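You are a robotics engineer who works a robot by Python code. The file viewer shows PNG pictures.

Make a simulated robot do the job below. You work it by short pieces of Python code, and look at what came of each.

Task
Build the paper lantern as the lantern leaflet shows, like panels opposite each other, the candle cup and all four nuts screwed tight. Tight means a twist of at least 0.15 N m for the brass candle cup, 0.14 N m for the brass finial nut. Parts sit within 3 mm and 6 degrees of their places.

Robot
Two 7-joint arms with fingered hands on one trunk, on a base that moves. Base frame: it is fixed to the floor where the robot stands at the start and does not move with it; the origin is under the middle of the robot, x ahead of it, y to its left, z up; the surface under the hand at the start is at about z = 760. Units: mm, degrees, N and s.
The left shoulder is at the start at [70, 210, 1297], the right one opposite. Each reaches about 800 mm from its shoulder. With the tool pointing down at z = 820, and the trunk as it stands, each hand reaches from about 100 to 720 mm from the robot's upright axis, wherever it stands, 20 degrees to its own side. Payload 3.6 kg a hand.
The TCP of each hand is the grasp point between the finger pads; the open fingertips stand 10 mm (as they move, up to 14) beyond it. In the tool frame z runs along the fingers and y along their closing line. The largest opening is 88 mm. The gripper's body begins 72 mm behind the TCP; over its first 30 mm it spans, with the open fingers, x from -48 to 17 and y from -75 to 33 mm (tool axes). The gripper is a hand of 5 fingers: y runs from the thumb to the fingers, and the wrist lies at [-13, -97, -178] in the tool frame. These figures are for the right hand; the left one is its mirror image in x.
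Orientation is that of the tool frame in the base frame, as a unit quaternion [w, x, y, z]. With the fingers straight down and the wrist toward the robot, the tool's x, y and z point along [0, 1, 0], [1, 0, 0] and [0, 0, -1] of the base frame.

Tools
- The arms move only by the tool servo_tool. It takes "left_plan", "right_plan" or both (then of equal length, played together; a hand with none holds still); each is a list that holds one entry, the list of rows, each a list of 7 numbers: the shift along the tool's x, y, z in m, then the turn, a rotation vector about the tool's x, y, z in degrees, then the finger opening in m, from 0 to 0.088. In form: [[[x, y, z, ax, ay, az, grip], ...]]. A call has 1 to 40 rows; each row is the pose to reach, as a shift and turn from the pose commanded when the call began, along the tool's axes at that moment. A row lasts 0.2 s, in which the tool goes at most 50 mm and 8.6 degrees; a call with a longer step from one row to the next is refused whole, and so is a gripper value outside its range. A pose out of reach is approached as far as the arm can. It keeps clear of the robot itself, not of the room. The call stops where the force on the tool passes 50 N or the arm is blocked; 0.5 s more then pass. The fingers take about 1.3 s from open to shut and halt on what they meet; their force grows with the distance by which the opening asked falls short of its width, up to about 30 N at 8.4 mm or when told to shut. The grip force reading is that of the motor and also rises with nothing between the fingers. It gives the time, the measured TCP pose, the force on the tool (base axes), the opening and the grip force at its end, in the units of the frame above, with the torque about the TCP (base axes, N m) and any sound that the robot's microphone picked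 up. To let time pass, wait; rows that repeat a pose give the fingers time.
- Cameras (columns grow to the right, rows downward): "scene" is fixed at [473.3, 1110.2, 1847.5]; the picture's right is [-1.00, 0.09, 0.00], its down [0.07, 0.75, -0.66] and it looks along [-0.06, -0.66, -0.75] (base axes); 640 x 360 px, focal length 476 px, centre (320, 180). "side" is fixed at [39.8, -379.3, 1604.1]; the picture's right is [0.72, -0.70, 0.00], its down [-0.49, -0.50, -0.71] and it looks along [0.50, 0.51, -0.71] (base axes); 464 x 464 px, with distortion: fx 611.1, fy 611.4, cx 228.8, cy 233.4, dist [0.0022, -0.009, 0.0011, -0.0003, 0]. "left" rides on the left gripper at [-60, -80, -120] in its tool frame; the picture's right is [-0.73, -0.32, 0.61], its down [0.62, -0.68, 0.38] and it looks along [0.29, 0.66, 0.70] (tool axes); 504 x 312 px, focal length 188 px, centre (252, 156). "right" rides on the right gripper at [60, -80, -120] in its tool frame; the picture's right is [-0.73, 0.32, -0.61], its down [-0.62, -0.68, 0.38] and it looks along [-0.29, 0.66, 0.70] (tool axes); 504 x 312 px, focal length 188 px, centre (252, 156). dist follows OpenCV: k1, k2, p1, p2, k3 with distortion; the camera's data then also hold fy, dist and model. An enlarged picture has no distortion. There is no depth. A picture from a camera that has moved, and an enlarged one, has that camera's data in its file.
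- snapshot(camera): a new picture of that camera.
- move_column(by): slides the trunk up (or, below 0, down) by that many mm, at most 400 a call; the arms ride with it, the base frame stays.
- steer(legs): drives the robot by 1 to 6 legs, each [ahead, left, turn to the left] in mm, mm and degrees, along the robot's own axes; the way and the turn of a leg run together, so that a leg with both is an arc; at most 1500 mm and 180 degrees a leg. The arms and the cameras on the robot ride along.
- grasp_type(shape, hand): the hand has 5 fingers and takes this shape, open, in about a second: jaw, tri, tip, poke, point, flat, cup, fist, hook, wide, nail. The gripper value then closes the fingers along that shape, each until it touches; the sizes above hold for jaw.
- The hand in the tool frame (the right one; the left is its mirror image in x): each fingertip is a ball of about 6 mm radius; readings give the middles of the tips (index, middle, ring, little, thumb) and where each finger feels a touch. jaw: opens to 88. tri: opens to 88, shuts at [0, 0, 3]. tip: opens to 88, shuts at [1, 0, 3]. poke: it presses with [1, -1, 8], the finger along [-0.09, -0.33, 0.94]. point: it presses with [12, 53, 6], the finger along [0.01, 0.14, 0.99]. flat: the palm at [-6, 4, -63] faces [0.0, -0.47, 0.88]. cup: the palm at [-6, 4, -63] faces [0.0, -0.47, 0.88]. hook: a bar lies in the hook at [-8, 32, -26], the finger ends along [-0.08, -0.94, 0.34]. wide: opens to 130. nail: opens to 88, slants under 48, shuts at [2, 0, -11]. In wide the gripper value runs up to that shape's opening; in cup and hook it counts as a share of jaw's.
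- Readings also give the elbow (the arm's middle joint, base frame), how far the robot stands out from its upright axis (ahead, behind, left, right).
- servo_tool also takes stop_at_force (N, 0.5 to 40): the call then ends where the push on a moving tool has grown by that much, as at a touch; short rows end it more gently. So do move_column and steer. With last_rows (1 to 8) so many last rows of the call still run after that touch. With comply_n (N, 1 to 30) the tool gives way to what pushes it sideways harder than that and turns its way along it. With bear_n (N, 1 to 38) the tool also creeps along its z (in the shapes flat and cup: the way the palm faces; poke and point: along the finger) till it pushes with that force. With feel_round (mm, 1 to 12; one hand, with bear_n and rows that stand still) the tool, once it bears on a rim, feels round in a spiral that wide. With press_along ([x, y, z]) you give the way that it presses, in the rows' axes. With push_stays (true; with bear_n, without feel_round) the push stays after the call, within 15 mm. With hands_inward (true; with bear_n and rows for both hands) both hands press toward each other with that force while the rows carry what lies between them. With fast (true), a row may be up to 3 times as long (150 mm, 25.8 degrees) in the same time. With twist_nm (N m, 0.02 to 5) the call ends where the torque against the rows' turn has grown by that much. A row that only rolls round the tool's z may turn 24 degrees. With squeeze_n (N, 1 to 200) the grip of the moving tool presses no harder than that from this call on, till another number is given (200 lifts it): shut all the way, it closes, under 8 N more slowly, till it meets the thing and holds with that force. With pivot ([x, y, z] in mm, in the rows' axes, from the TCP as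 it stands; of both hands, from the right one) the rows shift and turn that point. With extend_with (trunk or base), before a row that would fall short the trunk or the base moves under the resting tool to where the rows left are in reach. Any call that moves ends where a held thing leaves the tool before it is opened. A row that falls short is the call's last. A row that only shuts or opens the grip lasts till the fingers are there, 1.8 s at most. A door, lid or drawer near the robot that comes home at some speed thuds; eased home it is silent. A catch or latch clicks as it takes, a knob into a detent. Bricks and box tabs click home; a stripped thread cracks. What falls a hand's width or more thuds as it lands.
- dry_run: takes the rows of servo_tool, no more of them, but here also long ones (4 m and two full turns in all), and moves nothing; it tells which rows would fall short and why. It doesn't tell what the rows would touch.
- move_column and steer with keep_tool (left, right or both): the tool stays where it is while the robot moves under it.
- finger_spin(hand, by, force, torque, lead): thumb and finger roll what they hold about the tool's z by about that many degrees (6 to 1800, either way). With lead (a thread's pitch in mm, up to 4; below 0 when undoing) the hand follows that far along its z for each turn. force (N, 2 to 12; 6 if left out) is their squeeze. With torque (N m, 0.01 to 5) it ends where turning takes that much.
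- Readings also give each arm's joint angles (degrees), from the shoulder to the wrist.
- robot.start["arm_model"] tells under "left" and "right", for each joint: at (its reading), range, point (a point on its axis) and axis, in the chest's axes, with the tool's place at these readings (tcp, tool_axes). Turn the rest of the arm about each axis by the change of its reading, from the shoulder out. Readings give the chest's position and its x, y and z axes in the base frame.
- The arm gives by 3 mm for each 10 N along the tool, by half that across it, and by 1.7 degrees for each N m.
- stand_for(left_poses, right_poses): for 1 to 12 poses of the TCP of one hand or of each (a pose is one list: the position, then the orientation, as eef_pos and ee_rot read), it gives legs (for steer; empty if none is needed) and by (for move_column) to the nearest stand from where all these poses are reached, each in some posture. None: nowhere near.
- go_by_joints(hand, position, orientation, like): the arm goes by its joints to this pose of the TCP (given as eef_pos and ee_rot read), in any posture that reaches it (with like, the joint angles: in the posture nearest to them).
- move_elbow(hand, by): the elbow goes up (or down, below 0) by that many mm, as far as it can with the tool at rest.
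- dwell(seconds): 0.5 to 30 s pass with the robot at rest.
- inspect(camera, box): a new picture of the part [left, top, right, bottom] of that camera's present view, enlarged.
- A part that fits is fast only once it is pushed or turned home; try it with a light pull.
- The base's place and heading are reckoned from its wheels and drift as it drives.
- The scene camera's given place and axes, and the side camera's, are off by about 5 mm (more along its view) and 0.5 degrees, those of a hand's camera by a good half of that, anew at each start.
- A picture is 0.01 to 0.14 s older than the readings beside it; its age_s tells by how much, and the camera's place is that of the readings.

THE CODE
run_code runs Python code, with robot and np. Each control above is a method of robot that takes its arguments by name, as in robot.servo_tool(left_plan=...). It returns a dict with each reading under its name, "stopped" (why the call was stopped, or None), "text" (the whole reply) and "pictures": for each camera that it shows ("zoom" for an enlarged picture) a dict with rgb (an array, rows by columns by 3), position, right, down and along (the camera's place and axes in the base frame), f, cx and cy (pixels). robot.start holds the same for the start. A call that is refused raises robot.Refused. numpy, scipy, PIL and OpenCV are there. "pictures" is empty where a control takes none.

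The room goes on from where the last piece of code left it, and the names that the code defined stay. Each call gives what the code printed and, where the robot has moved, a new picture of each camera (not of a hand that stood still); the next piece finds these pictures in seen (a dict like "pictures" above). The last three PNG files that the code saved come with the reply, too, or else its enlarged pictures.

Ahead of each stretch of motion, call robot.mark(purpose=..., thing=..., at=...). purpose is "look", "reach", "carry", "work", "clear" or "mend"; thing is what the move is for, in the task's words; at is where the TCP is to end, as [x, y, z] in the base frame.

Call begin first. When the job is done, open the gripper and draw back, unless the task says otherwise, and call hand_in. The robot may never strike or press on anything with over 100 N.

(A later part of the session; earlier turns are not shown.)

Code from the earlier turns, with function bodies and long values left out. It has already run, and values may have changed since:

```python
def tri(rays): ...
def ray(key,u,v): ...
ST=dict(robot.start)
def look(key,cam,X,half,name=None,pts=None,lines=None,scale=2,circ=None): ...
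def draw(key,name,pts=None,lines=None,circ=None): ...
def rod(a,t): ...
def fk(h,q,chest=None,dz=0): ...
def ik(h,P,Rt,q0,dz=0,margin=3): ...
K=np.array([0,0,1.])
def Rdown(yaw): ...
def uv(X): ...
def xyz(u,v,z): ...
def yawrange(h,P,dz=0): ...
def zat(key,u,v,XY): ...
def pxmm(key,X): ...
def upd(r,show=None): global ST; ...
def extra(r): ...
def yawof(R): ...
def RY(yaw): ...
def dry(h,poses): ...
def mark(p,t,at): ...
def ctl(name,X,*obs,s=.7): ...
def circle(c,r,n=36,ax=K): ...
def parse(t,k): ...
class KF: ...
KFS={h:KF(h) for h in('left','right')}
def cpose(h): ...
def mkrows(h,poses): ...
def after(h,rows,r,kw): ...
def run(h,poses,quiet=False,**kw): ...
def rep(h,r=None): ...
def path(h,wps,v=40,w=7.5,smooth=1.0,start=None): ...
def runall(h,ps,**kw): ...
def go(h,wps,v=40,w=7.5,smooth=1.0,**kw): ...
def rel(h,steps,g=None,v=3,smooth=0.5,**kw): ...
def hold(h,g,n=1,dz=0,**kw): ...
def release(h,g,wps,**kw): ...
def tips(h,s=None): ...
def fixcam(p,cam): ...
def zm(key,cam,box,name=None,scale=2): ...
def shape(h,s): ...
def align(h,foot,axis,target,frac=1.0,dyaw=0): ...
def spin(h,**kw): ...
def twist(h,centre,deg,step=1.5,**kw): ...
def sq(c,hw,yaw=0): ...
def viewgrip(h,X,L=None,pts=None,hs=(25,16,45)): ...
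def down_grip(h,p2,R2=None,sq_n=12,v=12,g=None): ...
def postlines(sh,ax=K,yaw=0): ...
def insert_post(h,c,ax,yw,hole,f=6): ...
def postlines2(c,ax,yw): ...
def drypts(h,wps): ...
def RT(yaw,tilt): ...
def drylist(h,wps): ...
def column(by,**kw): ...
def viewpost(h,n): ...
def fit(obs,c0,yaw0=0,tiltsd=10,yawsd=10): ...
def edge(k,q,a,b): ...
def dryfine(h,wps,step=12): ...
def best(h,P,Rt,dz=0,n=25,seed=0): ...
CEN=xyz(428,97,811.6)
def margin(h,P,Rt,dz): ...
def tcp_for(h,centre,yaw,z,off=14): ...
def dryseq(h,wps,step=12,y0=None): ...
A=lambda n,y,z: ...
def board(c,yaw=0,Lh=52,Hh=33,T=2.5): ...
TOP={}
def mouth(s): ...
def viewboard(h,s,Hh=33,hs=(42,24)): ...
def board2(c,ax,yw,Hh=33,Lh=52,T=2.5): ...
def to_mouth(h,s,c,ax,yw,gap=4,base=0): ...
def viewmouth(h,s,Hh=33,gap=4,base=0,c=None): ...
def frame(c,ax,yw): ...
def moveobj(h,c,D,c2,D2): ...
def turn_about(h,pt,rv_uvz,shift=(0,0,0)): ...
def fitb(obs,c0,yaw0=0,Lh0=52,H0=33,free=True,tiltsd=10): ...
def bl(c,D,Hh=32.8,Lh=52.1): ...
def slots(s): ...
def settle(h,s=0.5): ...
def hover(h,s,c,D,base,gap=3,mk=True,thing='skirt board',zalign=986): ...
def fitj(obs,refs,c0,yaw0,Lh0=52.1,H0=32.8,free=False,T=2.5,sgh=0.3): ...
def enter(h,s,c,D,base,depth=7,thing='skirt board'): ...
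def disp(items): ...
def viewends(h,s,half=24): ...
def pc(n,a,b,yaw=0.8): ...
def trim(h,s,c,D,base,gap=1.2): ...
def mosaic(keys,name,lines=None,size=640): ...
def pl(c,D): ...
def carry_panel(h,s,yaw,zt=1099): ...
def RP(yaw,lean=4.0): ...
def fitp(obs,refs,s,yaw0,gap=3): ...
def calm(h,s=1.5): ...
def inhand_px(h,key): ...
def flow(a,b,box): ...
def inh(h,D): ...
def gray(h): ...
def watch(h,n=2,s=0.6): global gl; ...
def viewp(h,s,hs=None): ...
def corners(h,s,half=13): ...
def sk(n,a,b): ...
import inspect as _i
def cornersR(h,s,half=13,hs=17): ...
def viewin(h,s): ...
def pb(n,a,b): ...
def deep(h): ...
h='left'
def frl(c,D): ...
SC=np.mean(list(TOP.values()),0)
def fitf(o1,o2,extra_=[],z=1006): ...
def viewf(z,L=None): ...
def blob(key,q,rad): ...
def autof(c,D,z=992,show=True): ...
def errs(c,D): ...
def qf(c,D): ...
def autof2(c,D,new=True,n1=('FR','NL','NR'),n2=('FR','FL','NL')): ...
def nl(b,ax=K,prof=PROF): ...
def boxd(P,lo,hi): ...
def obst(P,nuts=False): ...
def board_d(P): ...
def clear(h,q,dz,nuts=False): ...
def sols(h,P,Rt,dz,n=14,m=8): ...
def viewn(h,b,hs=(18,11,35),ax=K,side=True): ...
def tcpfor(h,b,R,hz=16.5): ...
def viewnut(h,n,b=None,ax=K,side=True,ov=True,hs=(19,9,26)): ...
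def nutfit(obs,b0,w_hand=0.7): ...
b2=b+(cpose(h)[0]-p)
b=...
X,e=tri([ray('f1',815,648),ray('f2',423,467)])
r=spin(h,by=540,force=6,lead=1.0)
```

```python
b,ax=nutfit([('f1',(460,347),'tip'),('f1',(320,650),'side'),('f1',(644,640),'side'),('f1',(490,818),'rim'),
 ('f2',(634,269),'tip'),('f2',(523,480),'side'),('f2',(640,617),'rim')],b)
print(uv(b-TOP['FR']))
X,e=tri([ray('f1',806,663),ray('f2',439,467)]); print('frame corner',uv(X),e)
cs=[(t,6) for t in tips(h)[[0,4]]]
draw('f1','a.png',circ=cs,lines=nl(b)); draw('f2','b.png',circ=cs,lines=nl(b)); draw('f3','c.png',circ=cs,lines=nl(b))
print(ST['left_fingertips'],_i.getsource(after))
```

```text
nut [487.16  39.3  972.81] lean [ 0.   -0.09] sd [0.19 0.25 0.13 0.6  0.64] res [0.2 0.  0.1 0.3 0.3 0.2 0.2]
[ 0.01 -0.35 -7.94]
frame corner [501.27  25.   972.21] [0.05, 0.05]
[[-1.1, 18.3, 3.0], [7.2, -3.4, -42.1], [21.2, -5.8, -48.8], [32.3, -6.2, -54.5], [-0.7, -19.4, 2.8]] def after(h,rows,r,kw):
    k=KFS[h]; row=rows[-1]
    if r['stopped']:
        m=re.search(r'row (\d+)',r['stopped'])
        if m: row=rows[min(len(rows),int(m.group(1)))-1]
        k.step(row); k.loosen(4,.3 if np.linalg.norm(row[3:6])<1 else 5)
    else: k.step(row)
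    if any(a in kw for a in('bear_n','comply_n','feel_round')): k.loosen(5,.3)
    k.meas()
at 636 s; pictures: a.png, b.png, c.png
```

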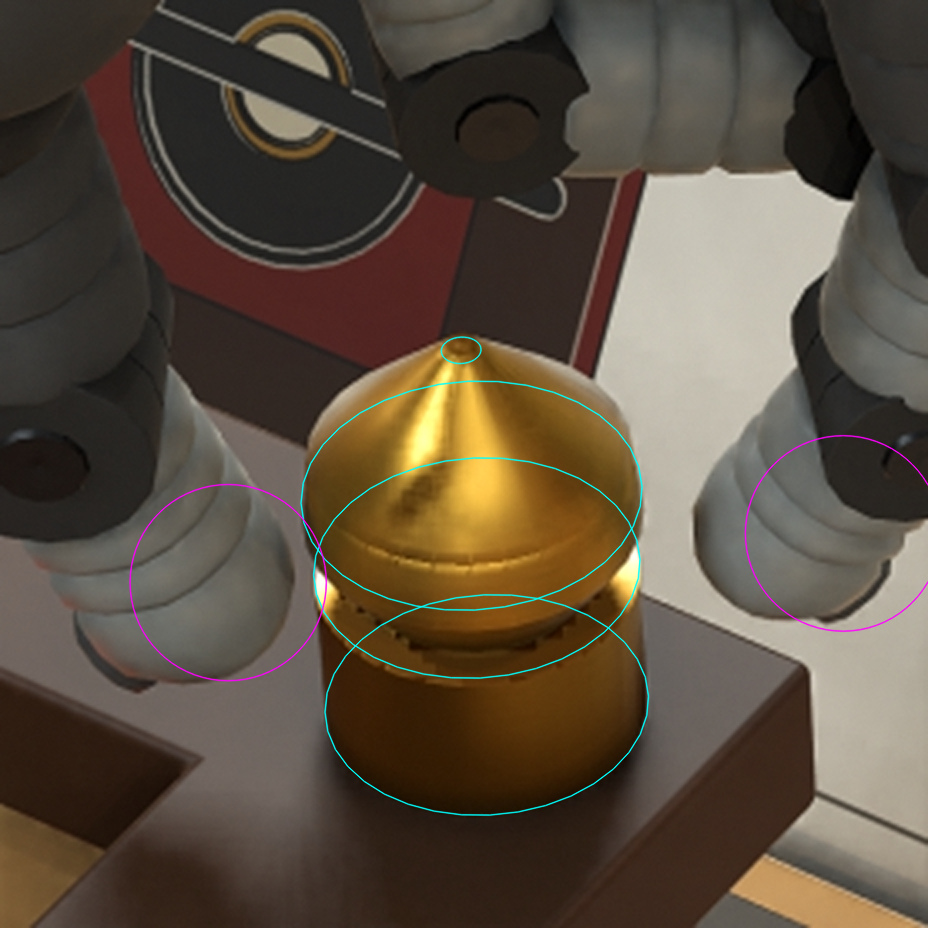

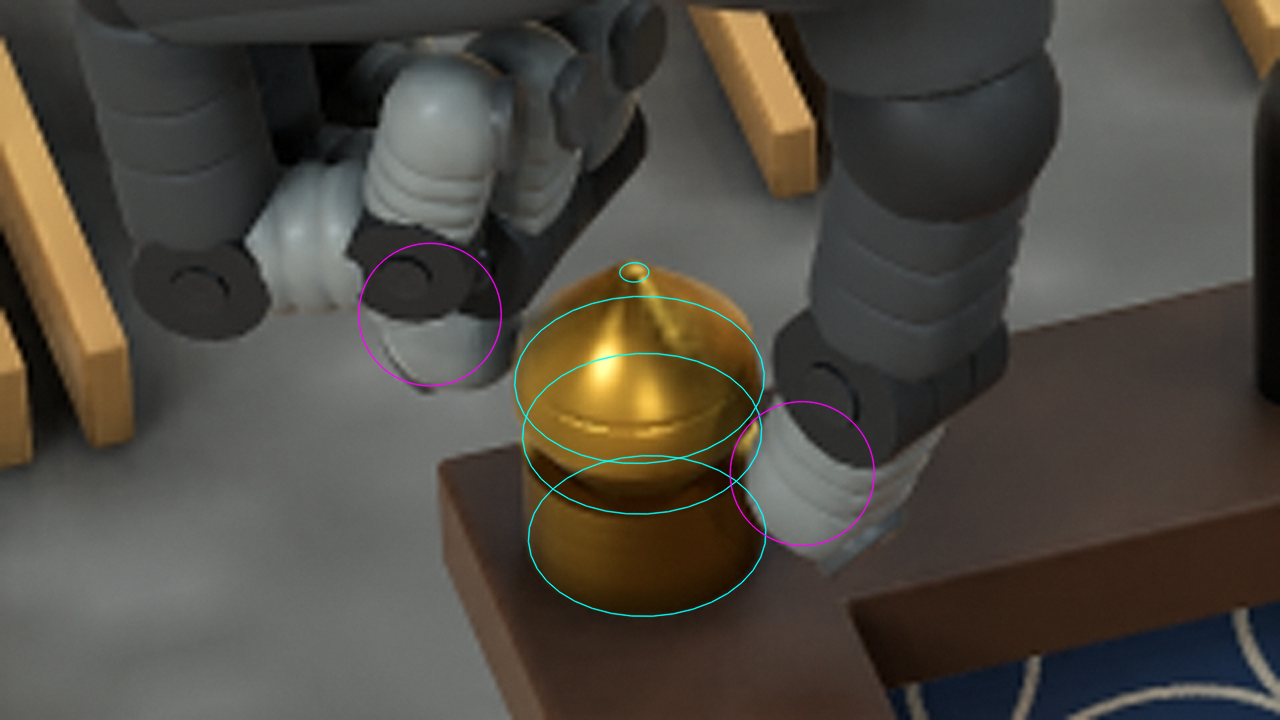

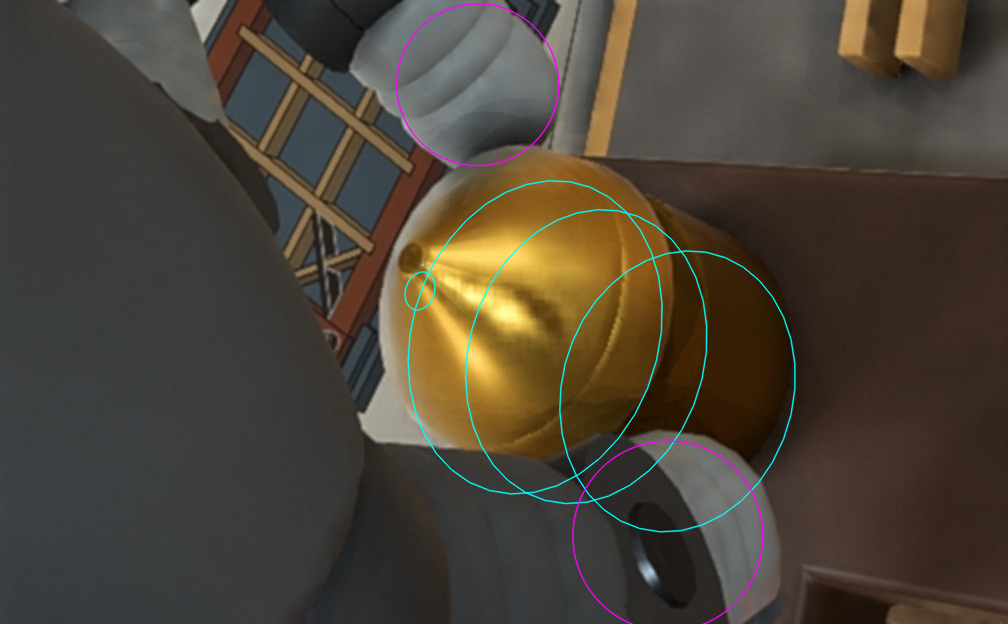

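```python
KFS[h].p=KFS[h].p+xyz(-1.2,2.4,0)
p,R=cpose(h)
def twps(p,R,centre,deg,step=1.5,g=0):
    n=int(round(abs(deg)/step)); return [(centre+rod(K,np.radians(-deg*i/n))@(p-centre),rod(K,np.radians(-deg*i/n))@R,g) for i in range(1,n+1)]
r=dry(h,twps(p,R,b,60))
print(uv(p),R.T@(b-p))
```

```text
dry 40 : every row is in reach | left fingertips at the last pose, as now bent (base frame): [[461.0, 136.0, 986.0], [470.0, 156.0, 1032.0], [485.0, 158.0, 1038.0], [495.0, 157.0, 1043.0], [464.0, 173.0, 986.0]]
[488.2   38.14 988.83] [-0.13 -1.49 16.03]
at 636 s; pictures: scene, side
```

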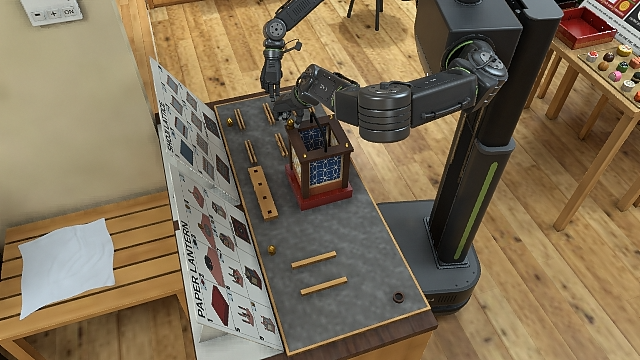

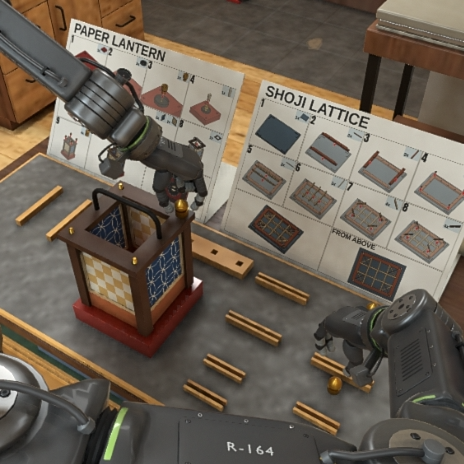

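```python
mark('work','brass finial nut',p)
r=run(h,[(p,R,0)],squeeze_n=18); print(ST['left_fingertips'])
p,R=cpose(h)
r=run(h,twps(p,R,b,60),twist_nm=0.19)
viewnut(h,'FR',b)
```

```text
left t=637.4 uvz=[486.8  38.9 988.8] cmd=[487.5   38.52 988.81] yaw=-50.1 zax=[0.11 0.26] w=12.2 gf=18.6 F=[0.68 0.66 0.6 ] M=[-0.099, -0.068, -0.02] q=[109.4, 39.1, -122.0, 119.4, 58.7, -41.3, 60.9] chz=1213.6
    left joints allow a turn about the tool's z of: [20.0, -140.0] | ['left_touch: [[-0.1, 8.8, 3.5], -, -, -, [-0.1, -10.2, 0.9]]']
[[0.0, 10.9, 2.5], [7.4, -2.6, -45.6], [21.0, -5.6, -50.9], [30.9, -7.1, -56.3], [0.6, -14.2, 2.1]]
   (pose differs from commanded) [ 0.12 -0.22 -1.51] [-0.3   0.6   1.22]
left t=647.2 uvz=[486.78  38.39 987.3 ] cmd=[486.77  38.39 987.34] yaw=-108.8 zax=[-0.32 -0.26] w=11.3 gf=17.8 F=[-0.56  0.24  1.2 ] M=[-0.041, -0.0, 0.16] q=[94.8, 40.2, -105.0, 98.0, 120.9, -50.2, -51.1] chz=1213.5
    left joints allow a turn about the tool's z of: [60.0, -30.0] | stopped in row 40 (left hand): the torque grew by the amount asked; the commanded pose is now the measured one | ['left_touch: [[-0.1, 10.8, 3.2], -, -, -, [0.3, -9.9, 0.8]]']
at 647 s; pictures: scene, left, side, a.png, b.png, c.png
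```

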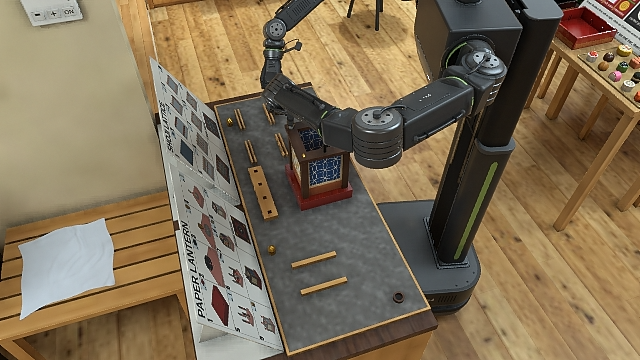

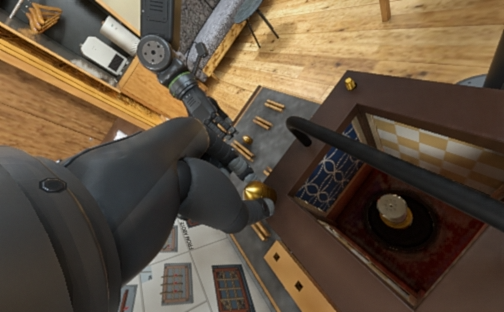

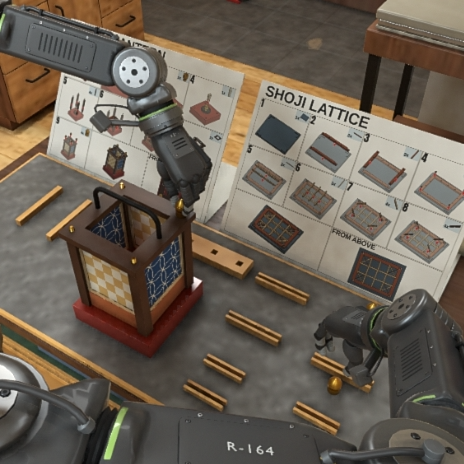

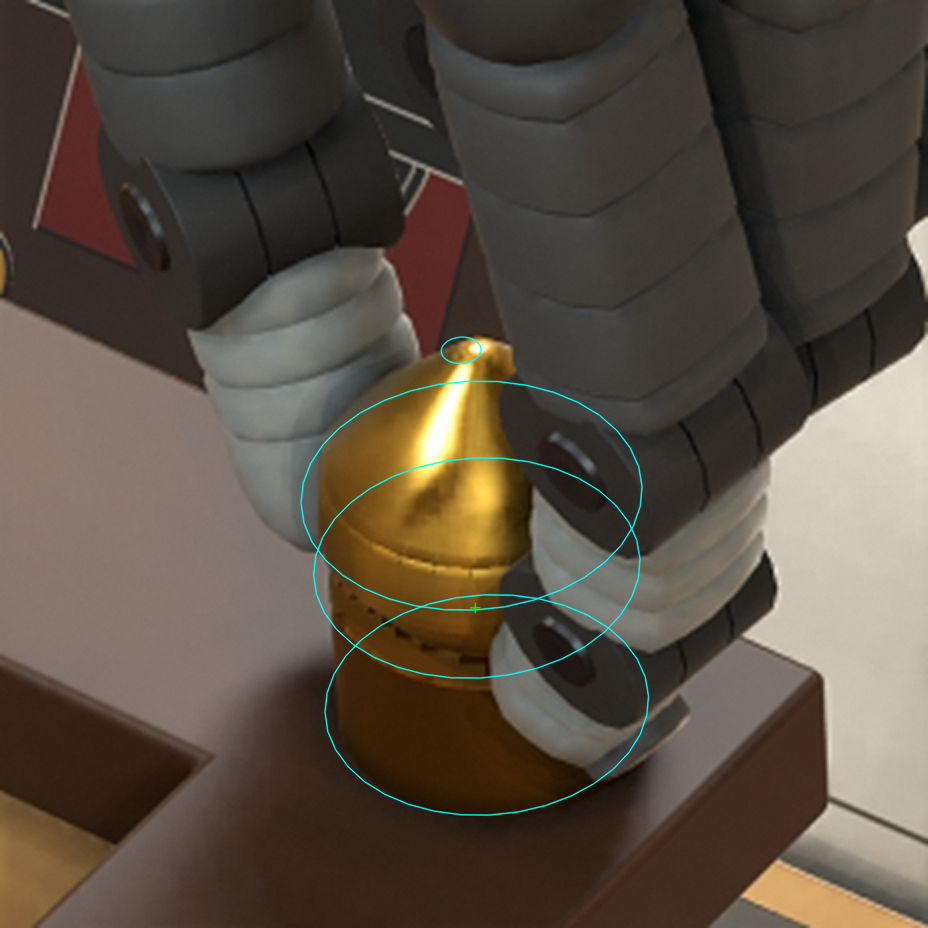

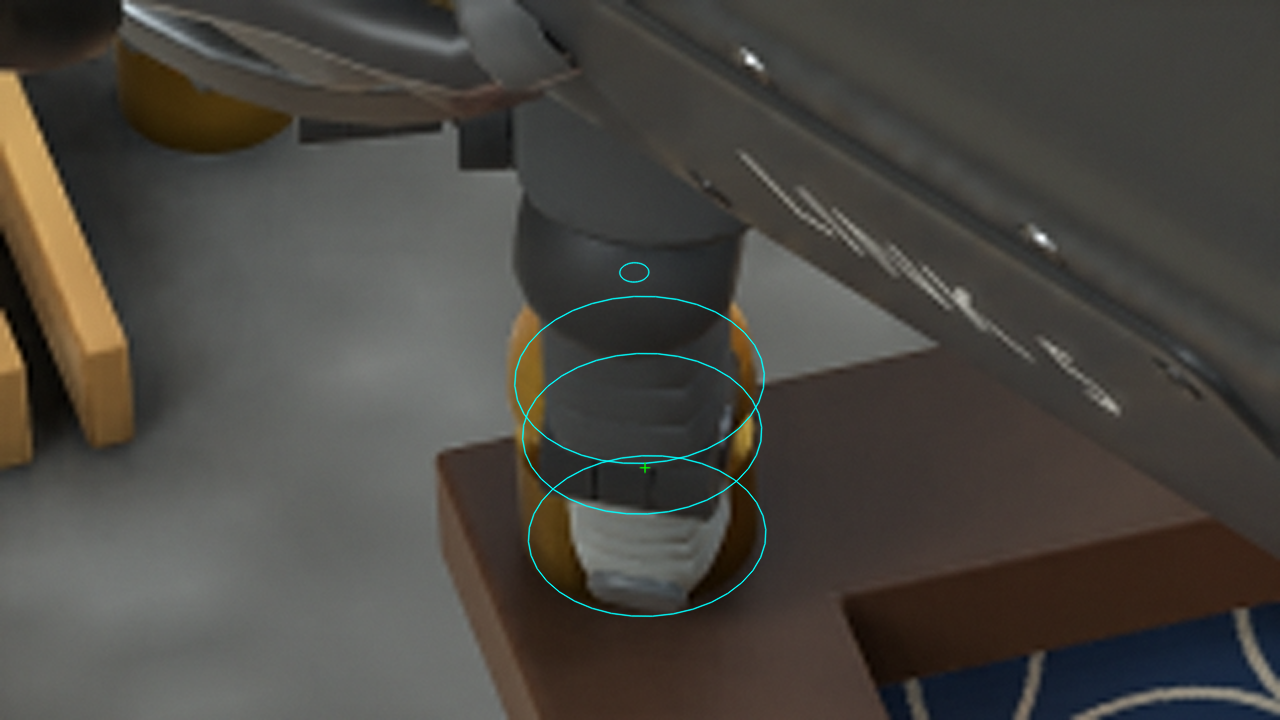

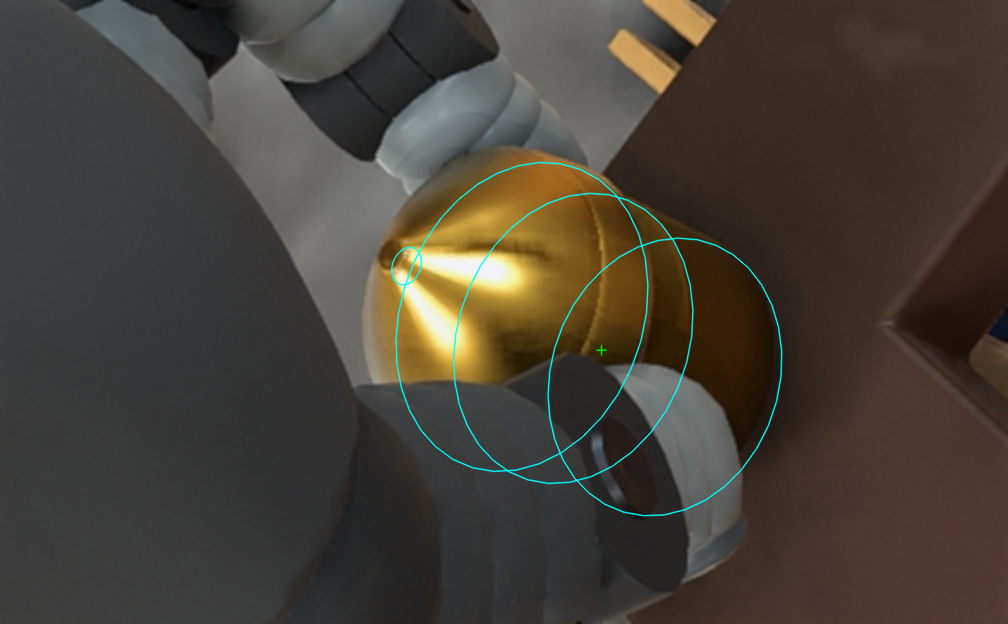

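```python
p,R=cpose(h); cen=p+R@np.array([0,-0.5,0])
r=run(h,twps(p,R,cen,18),twist_nm=0.06)
for i in range(3):
    r=upd(robot.dwell(seconds=0.5)); print(ST['left_moment'],ST['left_wrist_force'])
print([l for l in r['text'].split('\n') if 'sound' in l or 'mean' in l or 'heard' in l])
viewnut(h,'FR',b)
```

```text
left t=651.2 uvz=[486.39  38.07 987.8 ] cmd=[486.51  38.27 987.57] yaw=-126.7 zax=[-0.34 -0.26] w=11.3 gf=18.2 F=[ 1.58 -0.29  0.3 ] M=[-0.102, 0.005, 0.24] q=[90.8, 36.0, -99.6, 89.7, 126.2, -64.1, -70.3] chz=1214.9
    left joints allow a turn about the tool's z of: [40.0, -50.0] | ['left_touch: [[-0.4, 10.7, 2.5], -, -, -, [-1.7, -9.4, -0.2]]']
[-0.11, 0.0, 0.24] [-0.7, 0.6, -0.4]
[-0.03, -0.01, 0.03] [1.0, 4.2, 0.5]
[0.01, -0.02, -0.02] [-0.1, 1.9, 0.6]
['left_mean force: [0.16, 3.7, 0.24]', 'right_mean force: [-0.1, 0.27, 0.47]']
at 653 s; pictures: scene, left, side, a.png, b.png, c.png
```

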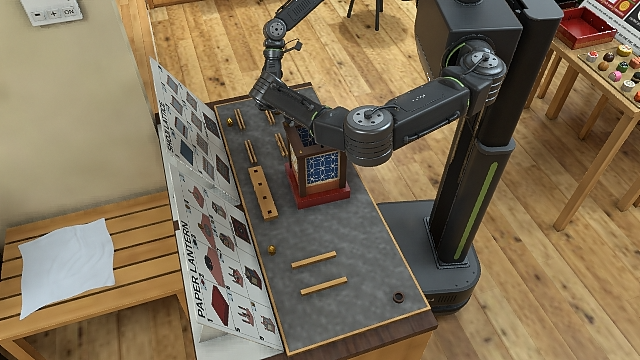

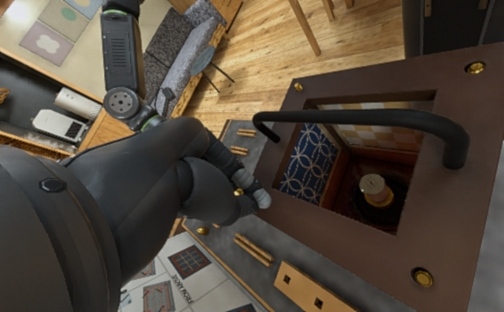

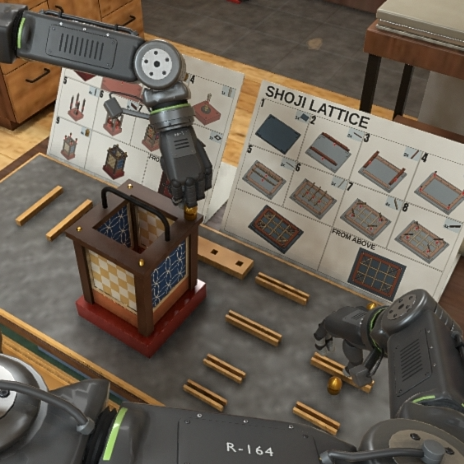

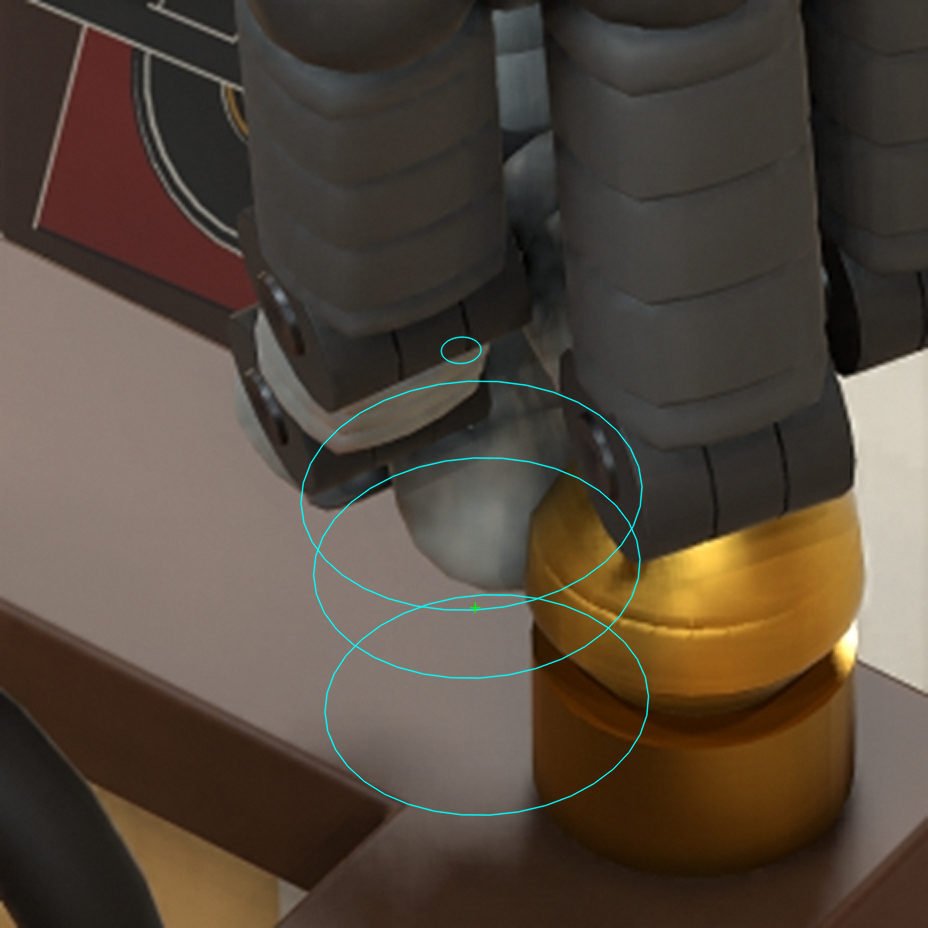

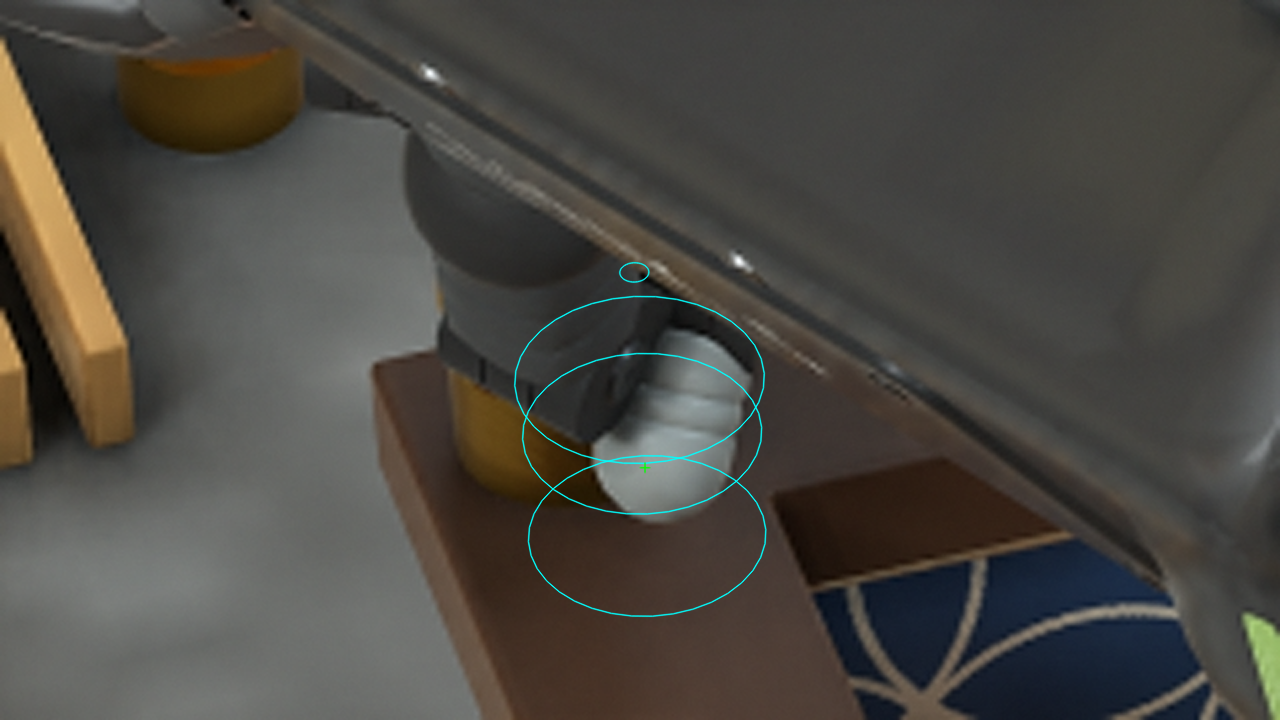

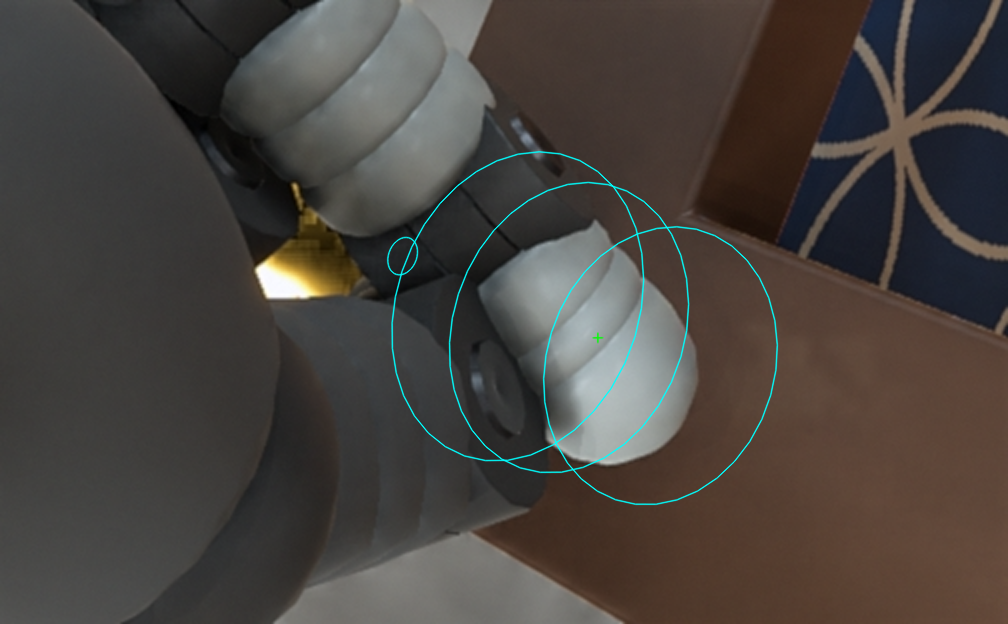

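```python
BC=[np.r_[CEN[:2],0] for _ in range(1)]
look('s1','side',np.r_[SC[:2],880],100,'a.png',pts=list(TOP.values())+[pb(n,a,b_) for n in TOP for a in(-8.6,8.6) for b_ in(-8.6,8.6)])
look('s2','scene',np.r_[SC[:2],860],45,'b.png',pts=list(TOP.values())+[pb(n,a,b_) for n in TOP for a in(-8.6,8.6) for b_ in(-8.6,8.6)])
rep(h); print(ST['left_fingertips'],[l for l in r['text'].split('\n') if 'touch' in l]); print(r['text'][-600:])
```

```text
left t=652.8 uvz=[486.53  40.71 988.5 ] cmd=[486.51  38.27 987.57] yaw=-126.7 zax=[-0.34 -0.26] w=6.9 gf=6.1 F=[0.36 1.87 0.6 ] M=[0.005, -0.022, -0.02] q=[90.8, 35.9, -99.6, 89.5, 126.2, -64.6, -70.7] chz=1214.2
[[-4.2, -10.2, -3.4], [7.4, -3.9, -41.5], [20.8, -5.6, -48.8], [29.7, -6.8, -54.5], [4.1, 0.7, -1.9]] []
5]
right_mean force: [-0.1, 0.27, 0.47]
right_moment: [-0.01, 0.03, -0.02]
right_width: 28.7
right_gripper_force: 0.1
right_shape: tri
right_fingertips: [[8.1, 21.6, 4.3], [-6.7, 21.6, 3.1], [-21.3, -5.8, -46.0], [-29.1, -7.2, -52.5], [-0.1, -22.3, 3.2]]
right_joint angles: [75.7, 51.8, -102.2, 81.3, 123.1, -45.3, -70.1]
right_elbow: [253.5, -346.1, 1155.2]
trunk travel left (down, up): [-750.0, 190.0]
robot x, y, heading: [-19.9, 88.9, 0.0]
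stands out: [591.0, 267.0, 437.0, 502.0]
chest position: [-16.2, 87.7, 1214.2]
chest axes: [[1.0, -0.0002, -0.003], [0.0002, 1.0, 0.0], [0.003, 0.0, 1.0]]
at 653 s; pictures: a.png, b.png
```

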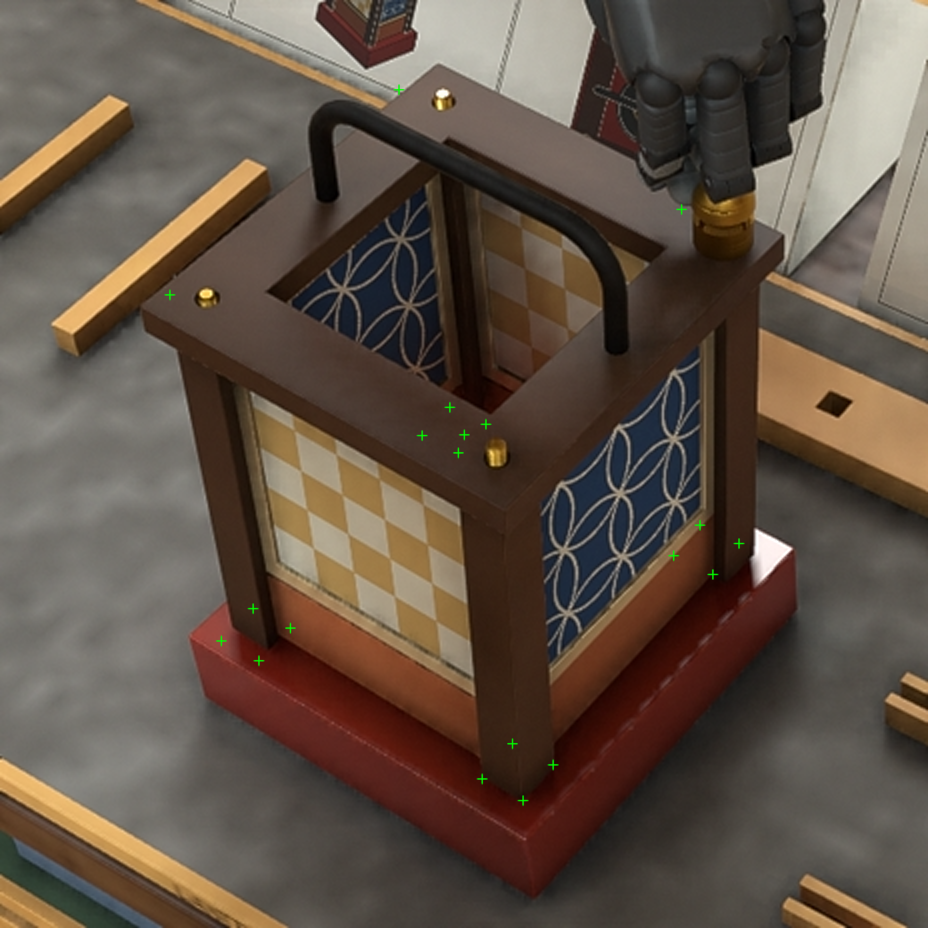

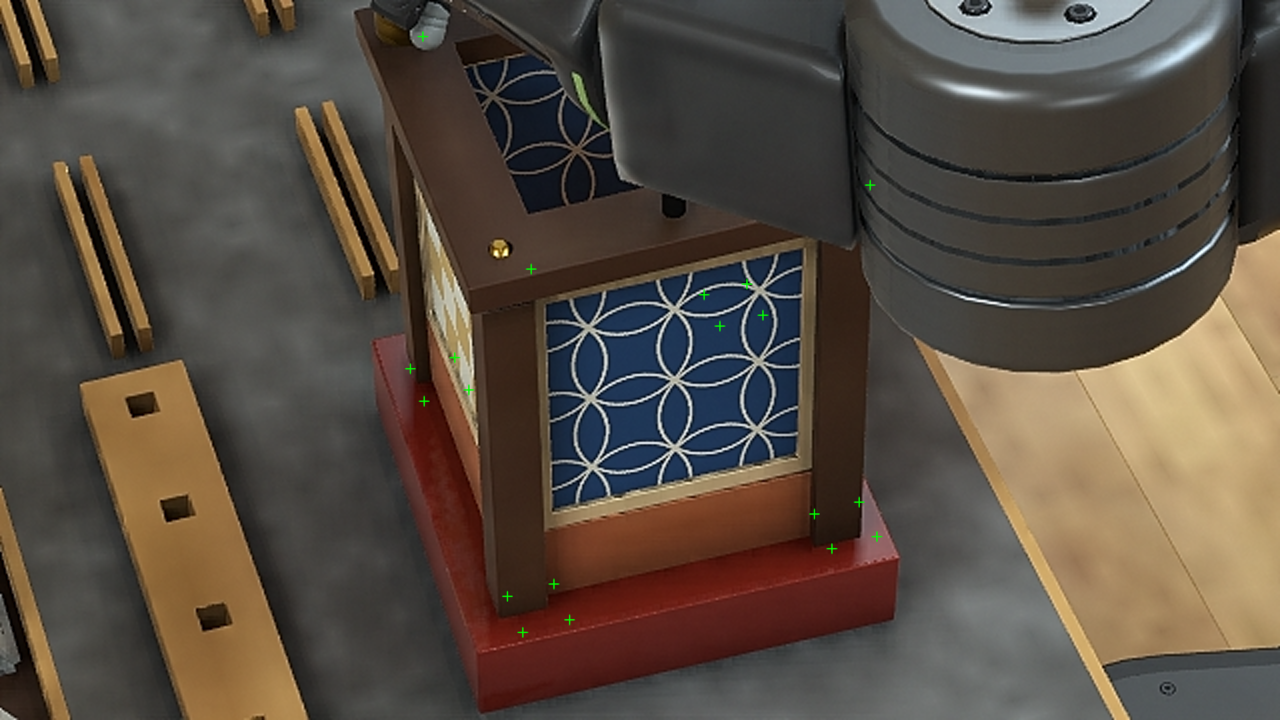

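```python
p,R=cpose(h)
mark('mend','brass finial nut',p+xyz(-4,22,30))
r=go(h,[(p+xyz(-3.5,18,1),None,0,3),(p+xyz(-4,22,30),None,0,8)],smooth=0.7)
print(ST['left_fingertips'])
PB=list(TOP.values())+[pb(n,a,b_) for n in TOP for a in(-8.6,8.6) for b_ in(-8.6,8.6)]
look('s1','side',np.r_[SC[:2],880],100,'a.png',pts=PB)
look('s2','scene',np.r_[SC[:2],880],48,'b.png',pts=PB)
```

```text
left t=653.7 uvz=[486.8   39.72 988.9 ] cmd=[486.78  39.71 988.86] yaw=-127.0 zax=[-0.49 -0.34] w=3.8 gf=18.2 F=[0.19 2.43 0.1 ] M=[0.002, 0.01, 0.03] q=[90.8, 35.9, -99.6, 89.4, 126.2, -64.6, -70.7] chz=1214.1
    left joints allow a turn about the tool's z of: [40.0, -50.0] | stopped in row 1 (left hand): the held thing left the tool; the commanded pose is now the measured one | []
[[-5.0, -14.2, -4.7], [7.2, -3.3, -44.0], [21.0, -5.8, -49.3], [29.7, -6.8, -54.5], [3.5, 2.4, -2.6]]
at 654 s; pictures: scene, side, a.png, b.png
```

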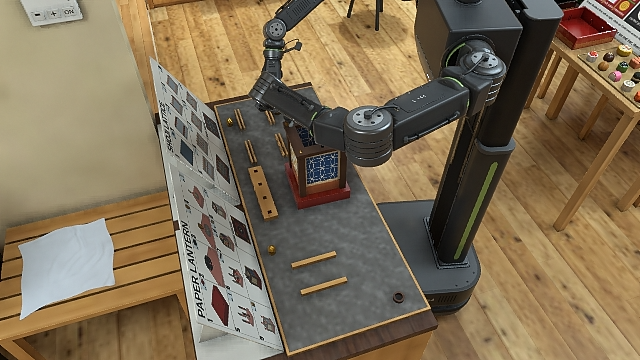

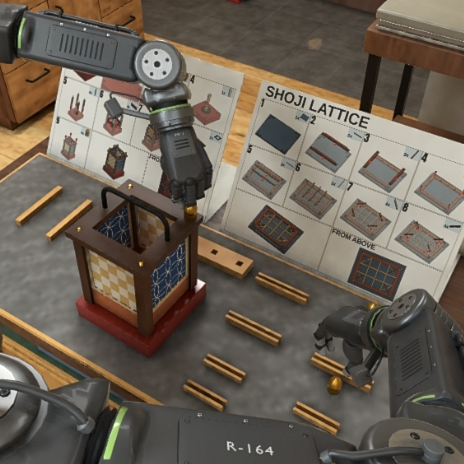

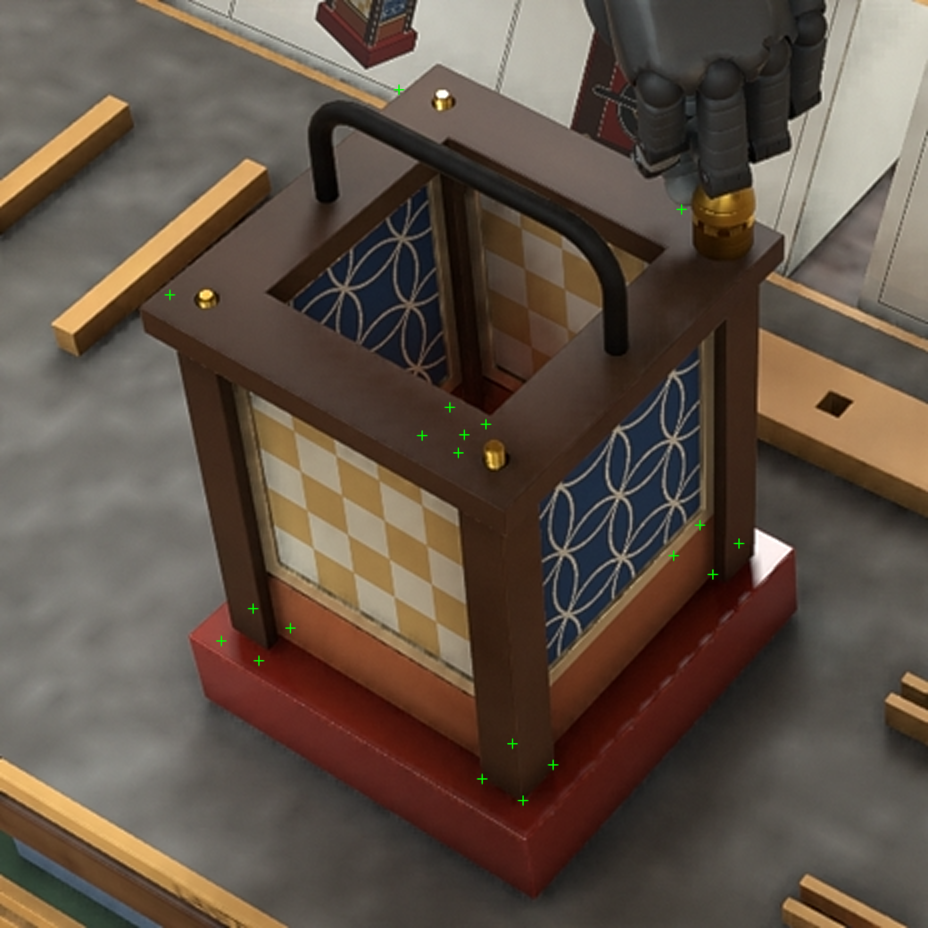

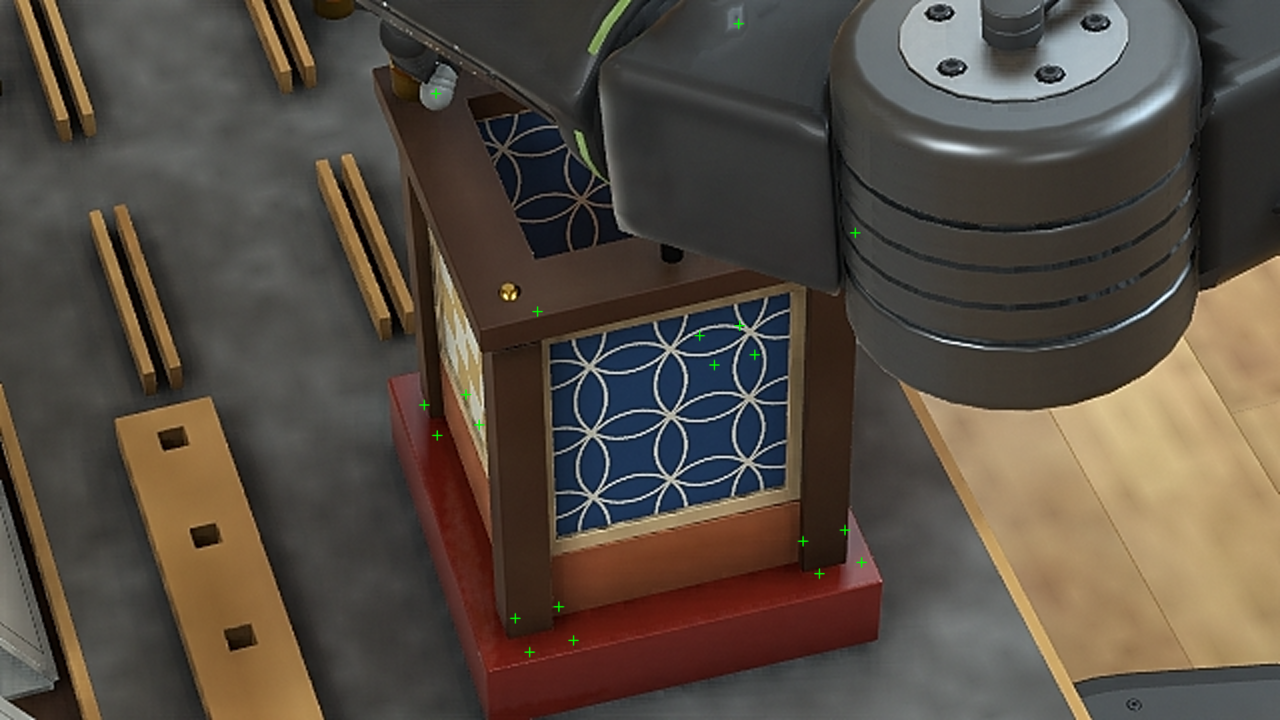

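```python
p,R=cpose(h)
r=go(h,[(p+xyz(-3.5,18,0.5),None,0,3),(p+xyz(-4,22,30),None,0,8)],smooth=0.7,squeeze_n=3)
print(ST['left_fingertips'])
look('s1','side',np.r_[SC[:2],880],100,'a.png',pts=PB)
look('s2','scene',np.r_[SC[:2],880],48,'b.png',pts=PB)
```

```text
left t=656.5 uvz=[ 481.58   62.75 1018.3 ] cmd=[ 482.19   62.23 1018.58] yaw=-127.0 zax=[-0.51 -0.37] w=0.0 gf=3.5 F=[0.32 0.03 0.8 ] M=[-0.002, -0.01, 0.0] q=[93.1, 40.6, -97.5, 93.7, 126.7, -67.8, -69.0] chz=1214.3
    left joints allow a turn about the tool's z of: [40.0, -220.0] | []
[[-2.7, -6.5, 0.2], [6.7, -3.0, -41.1], [21.2, -6.3, -46.9], [30.7, -5.1, -53.0], [5.1, 1.2, 0.4]]
at 657 s; pictures: scene, left, side, a.png, b.png
```

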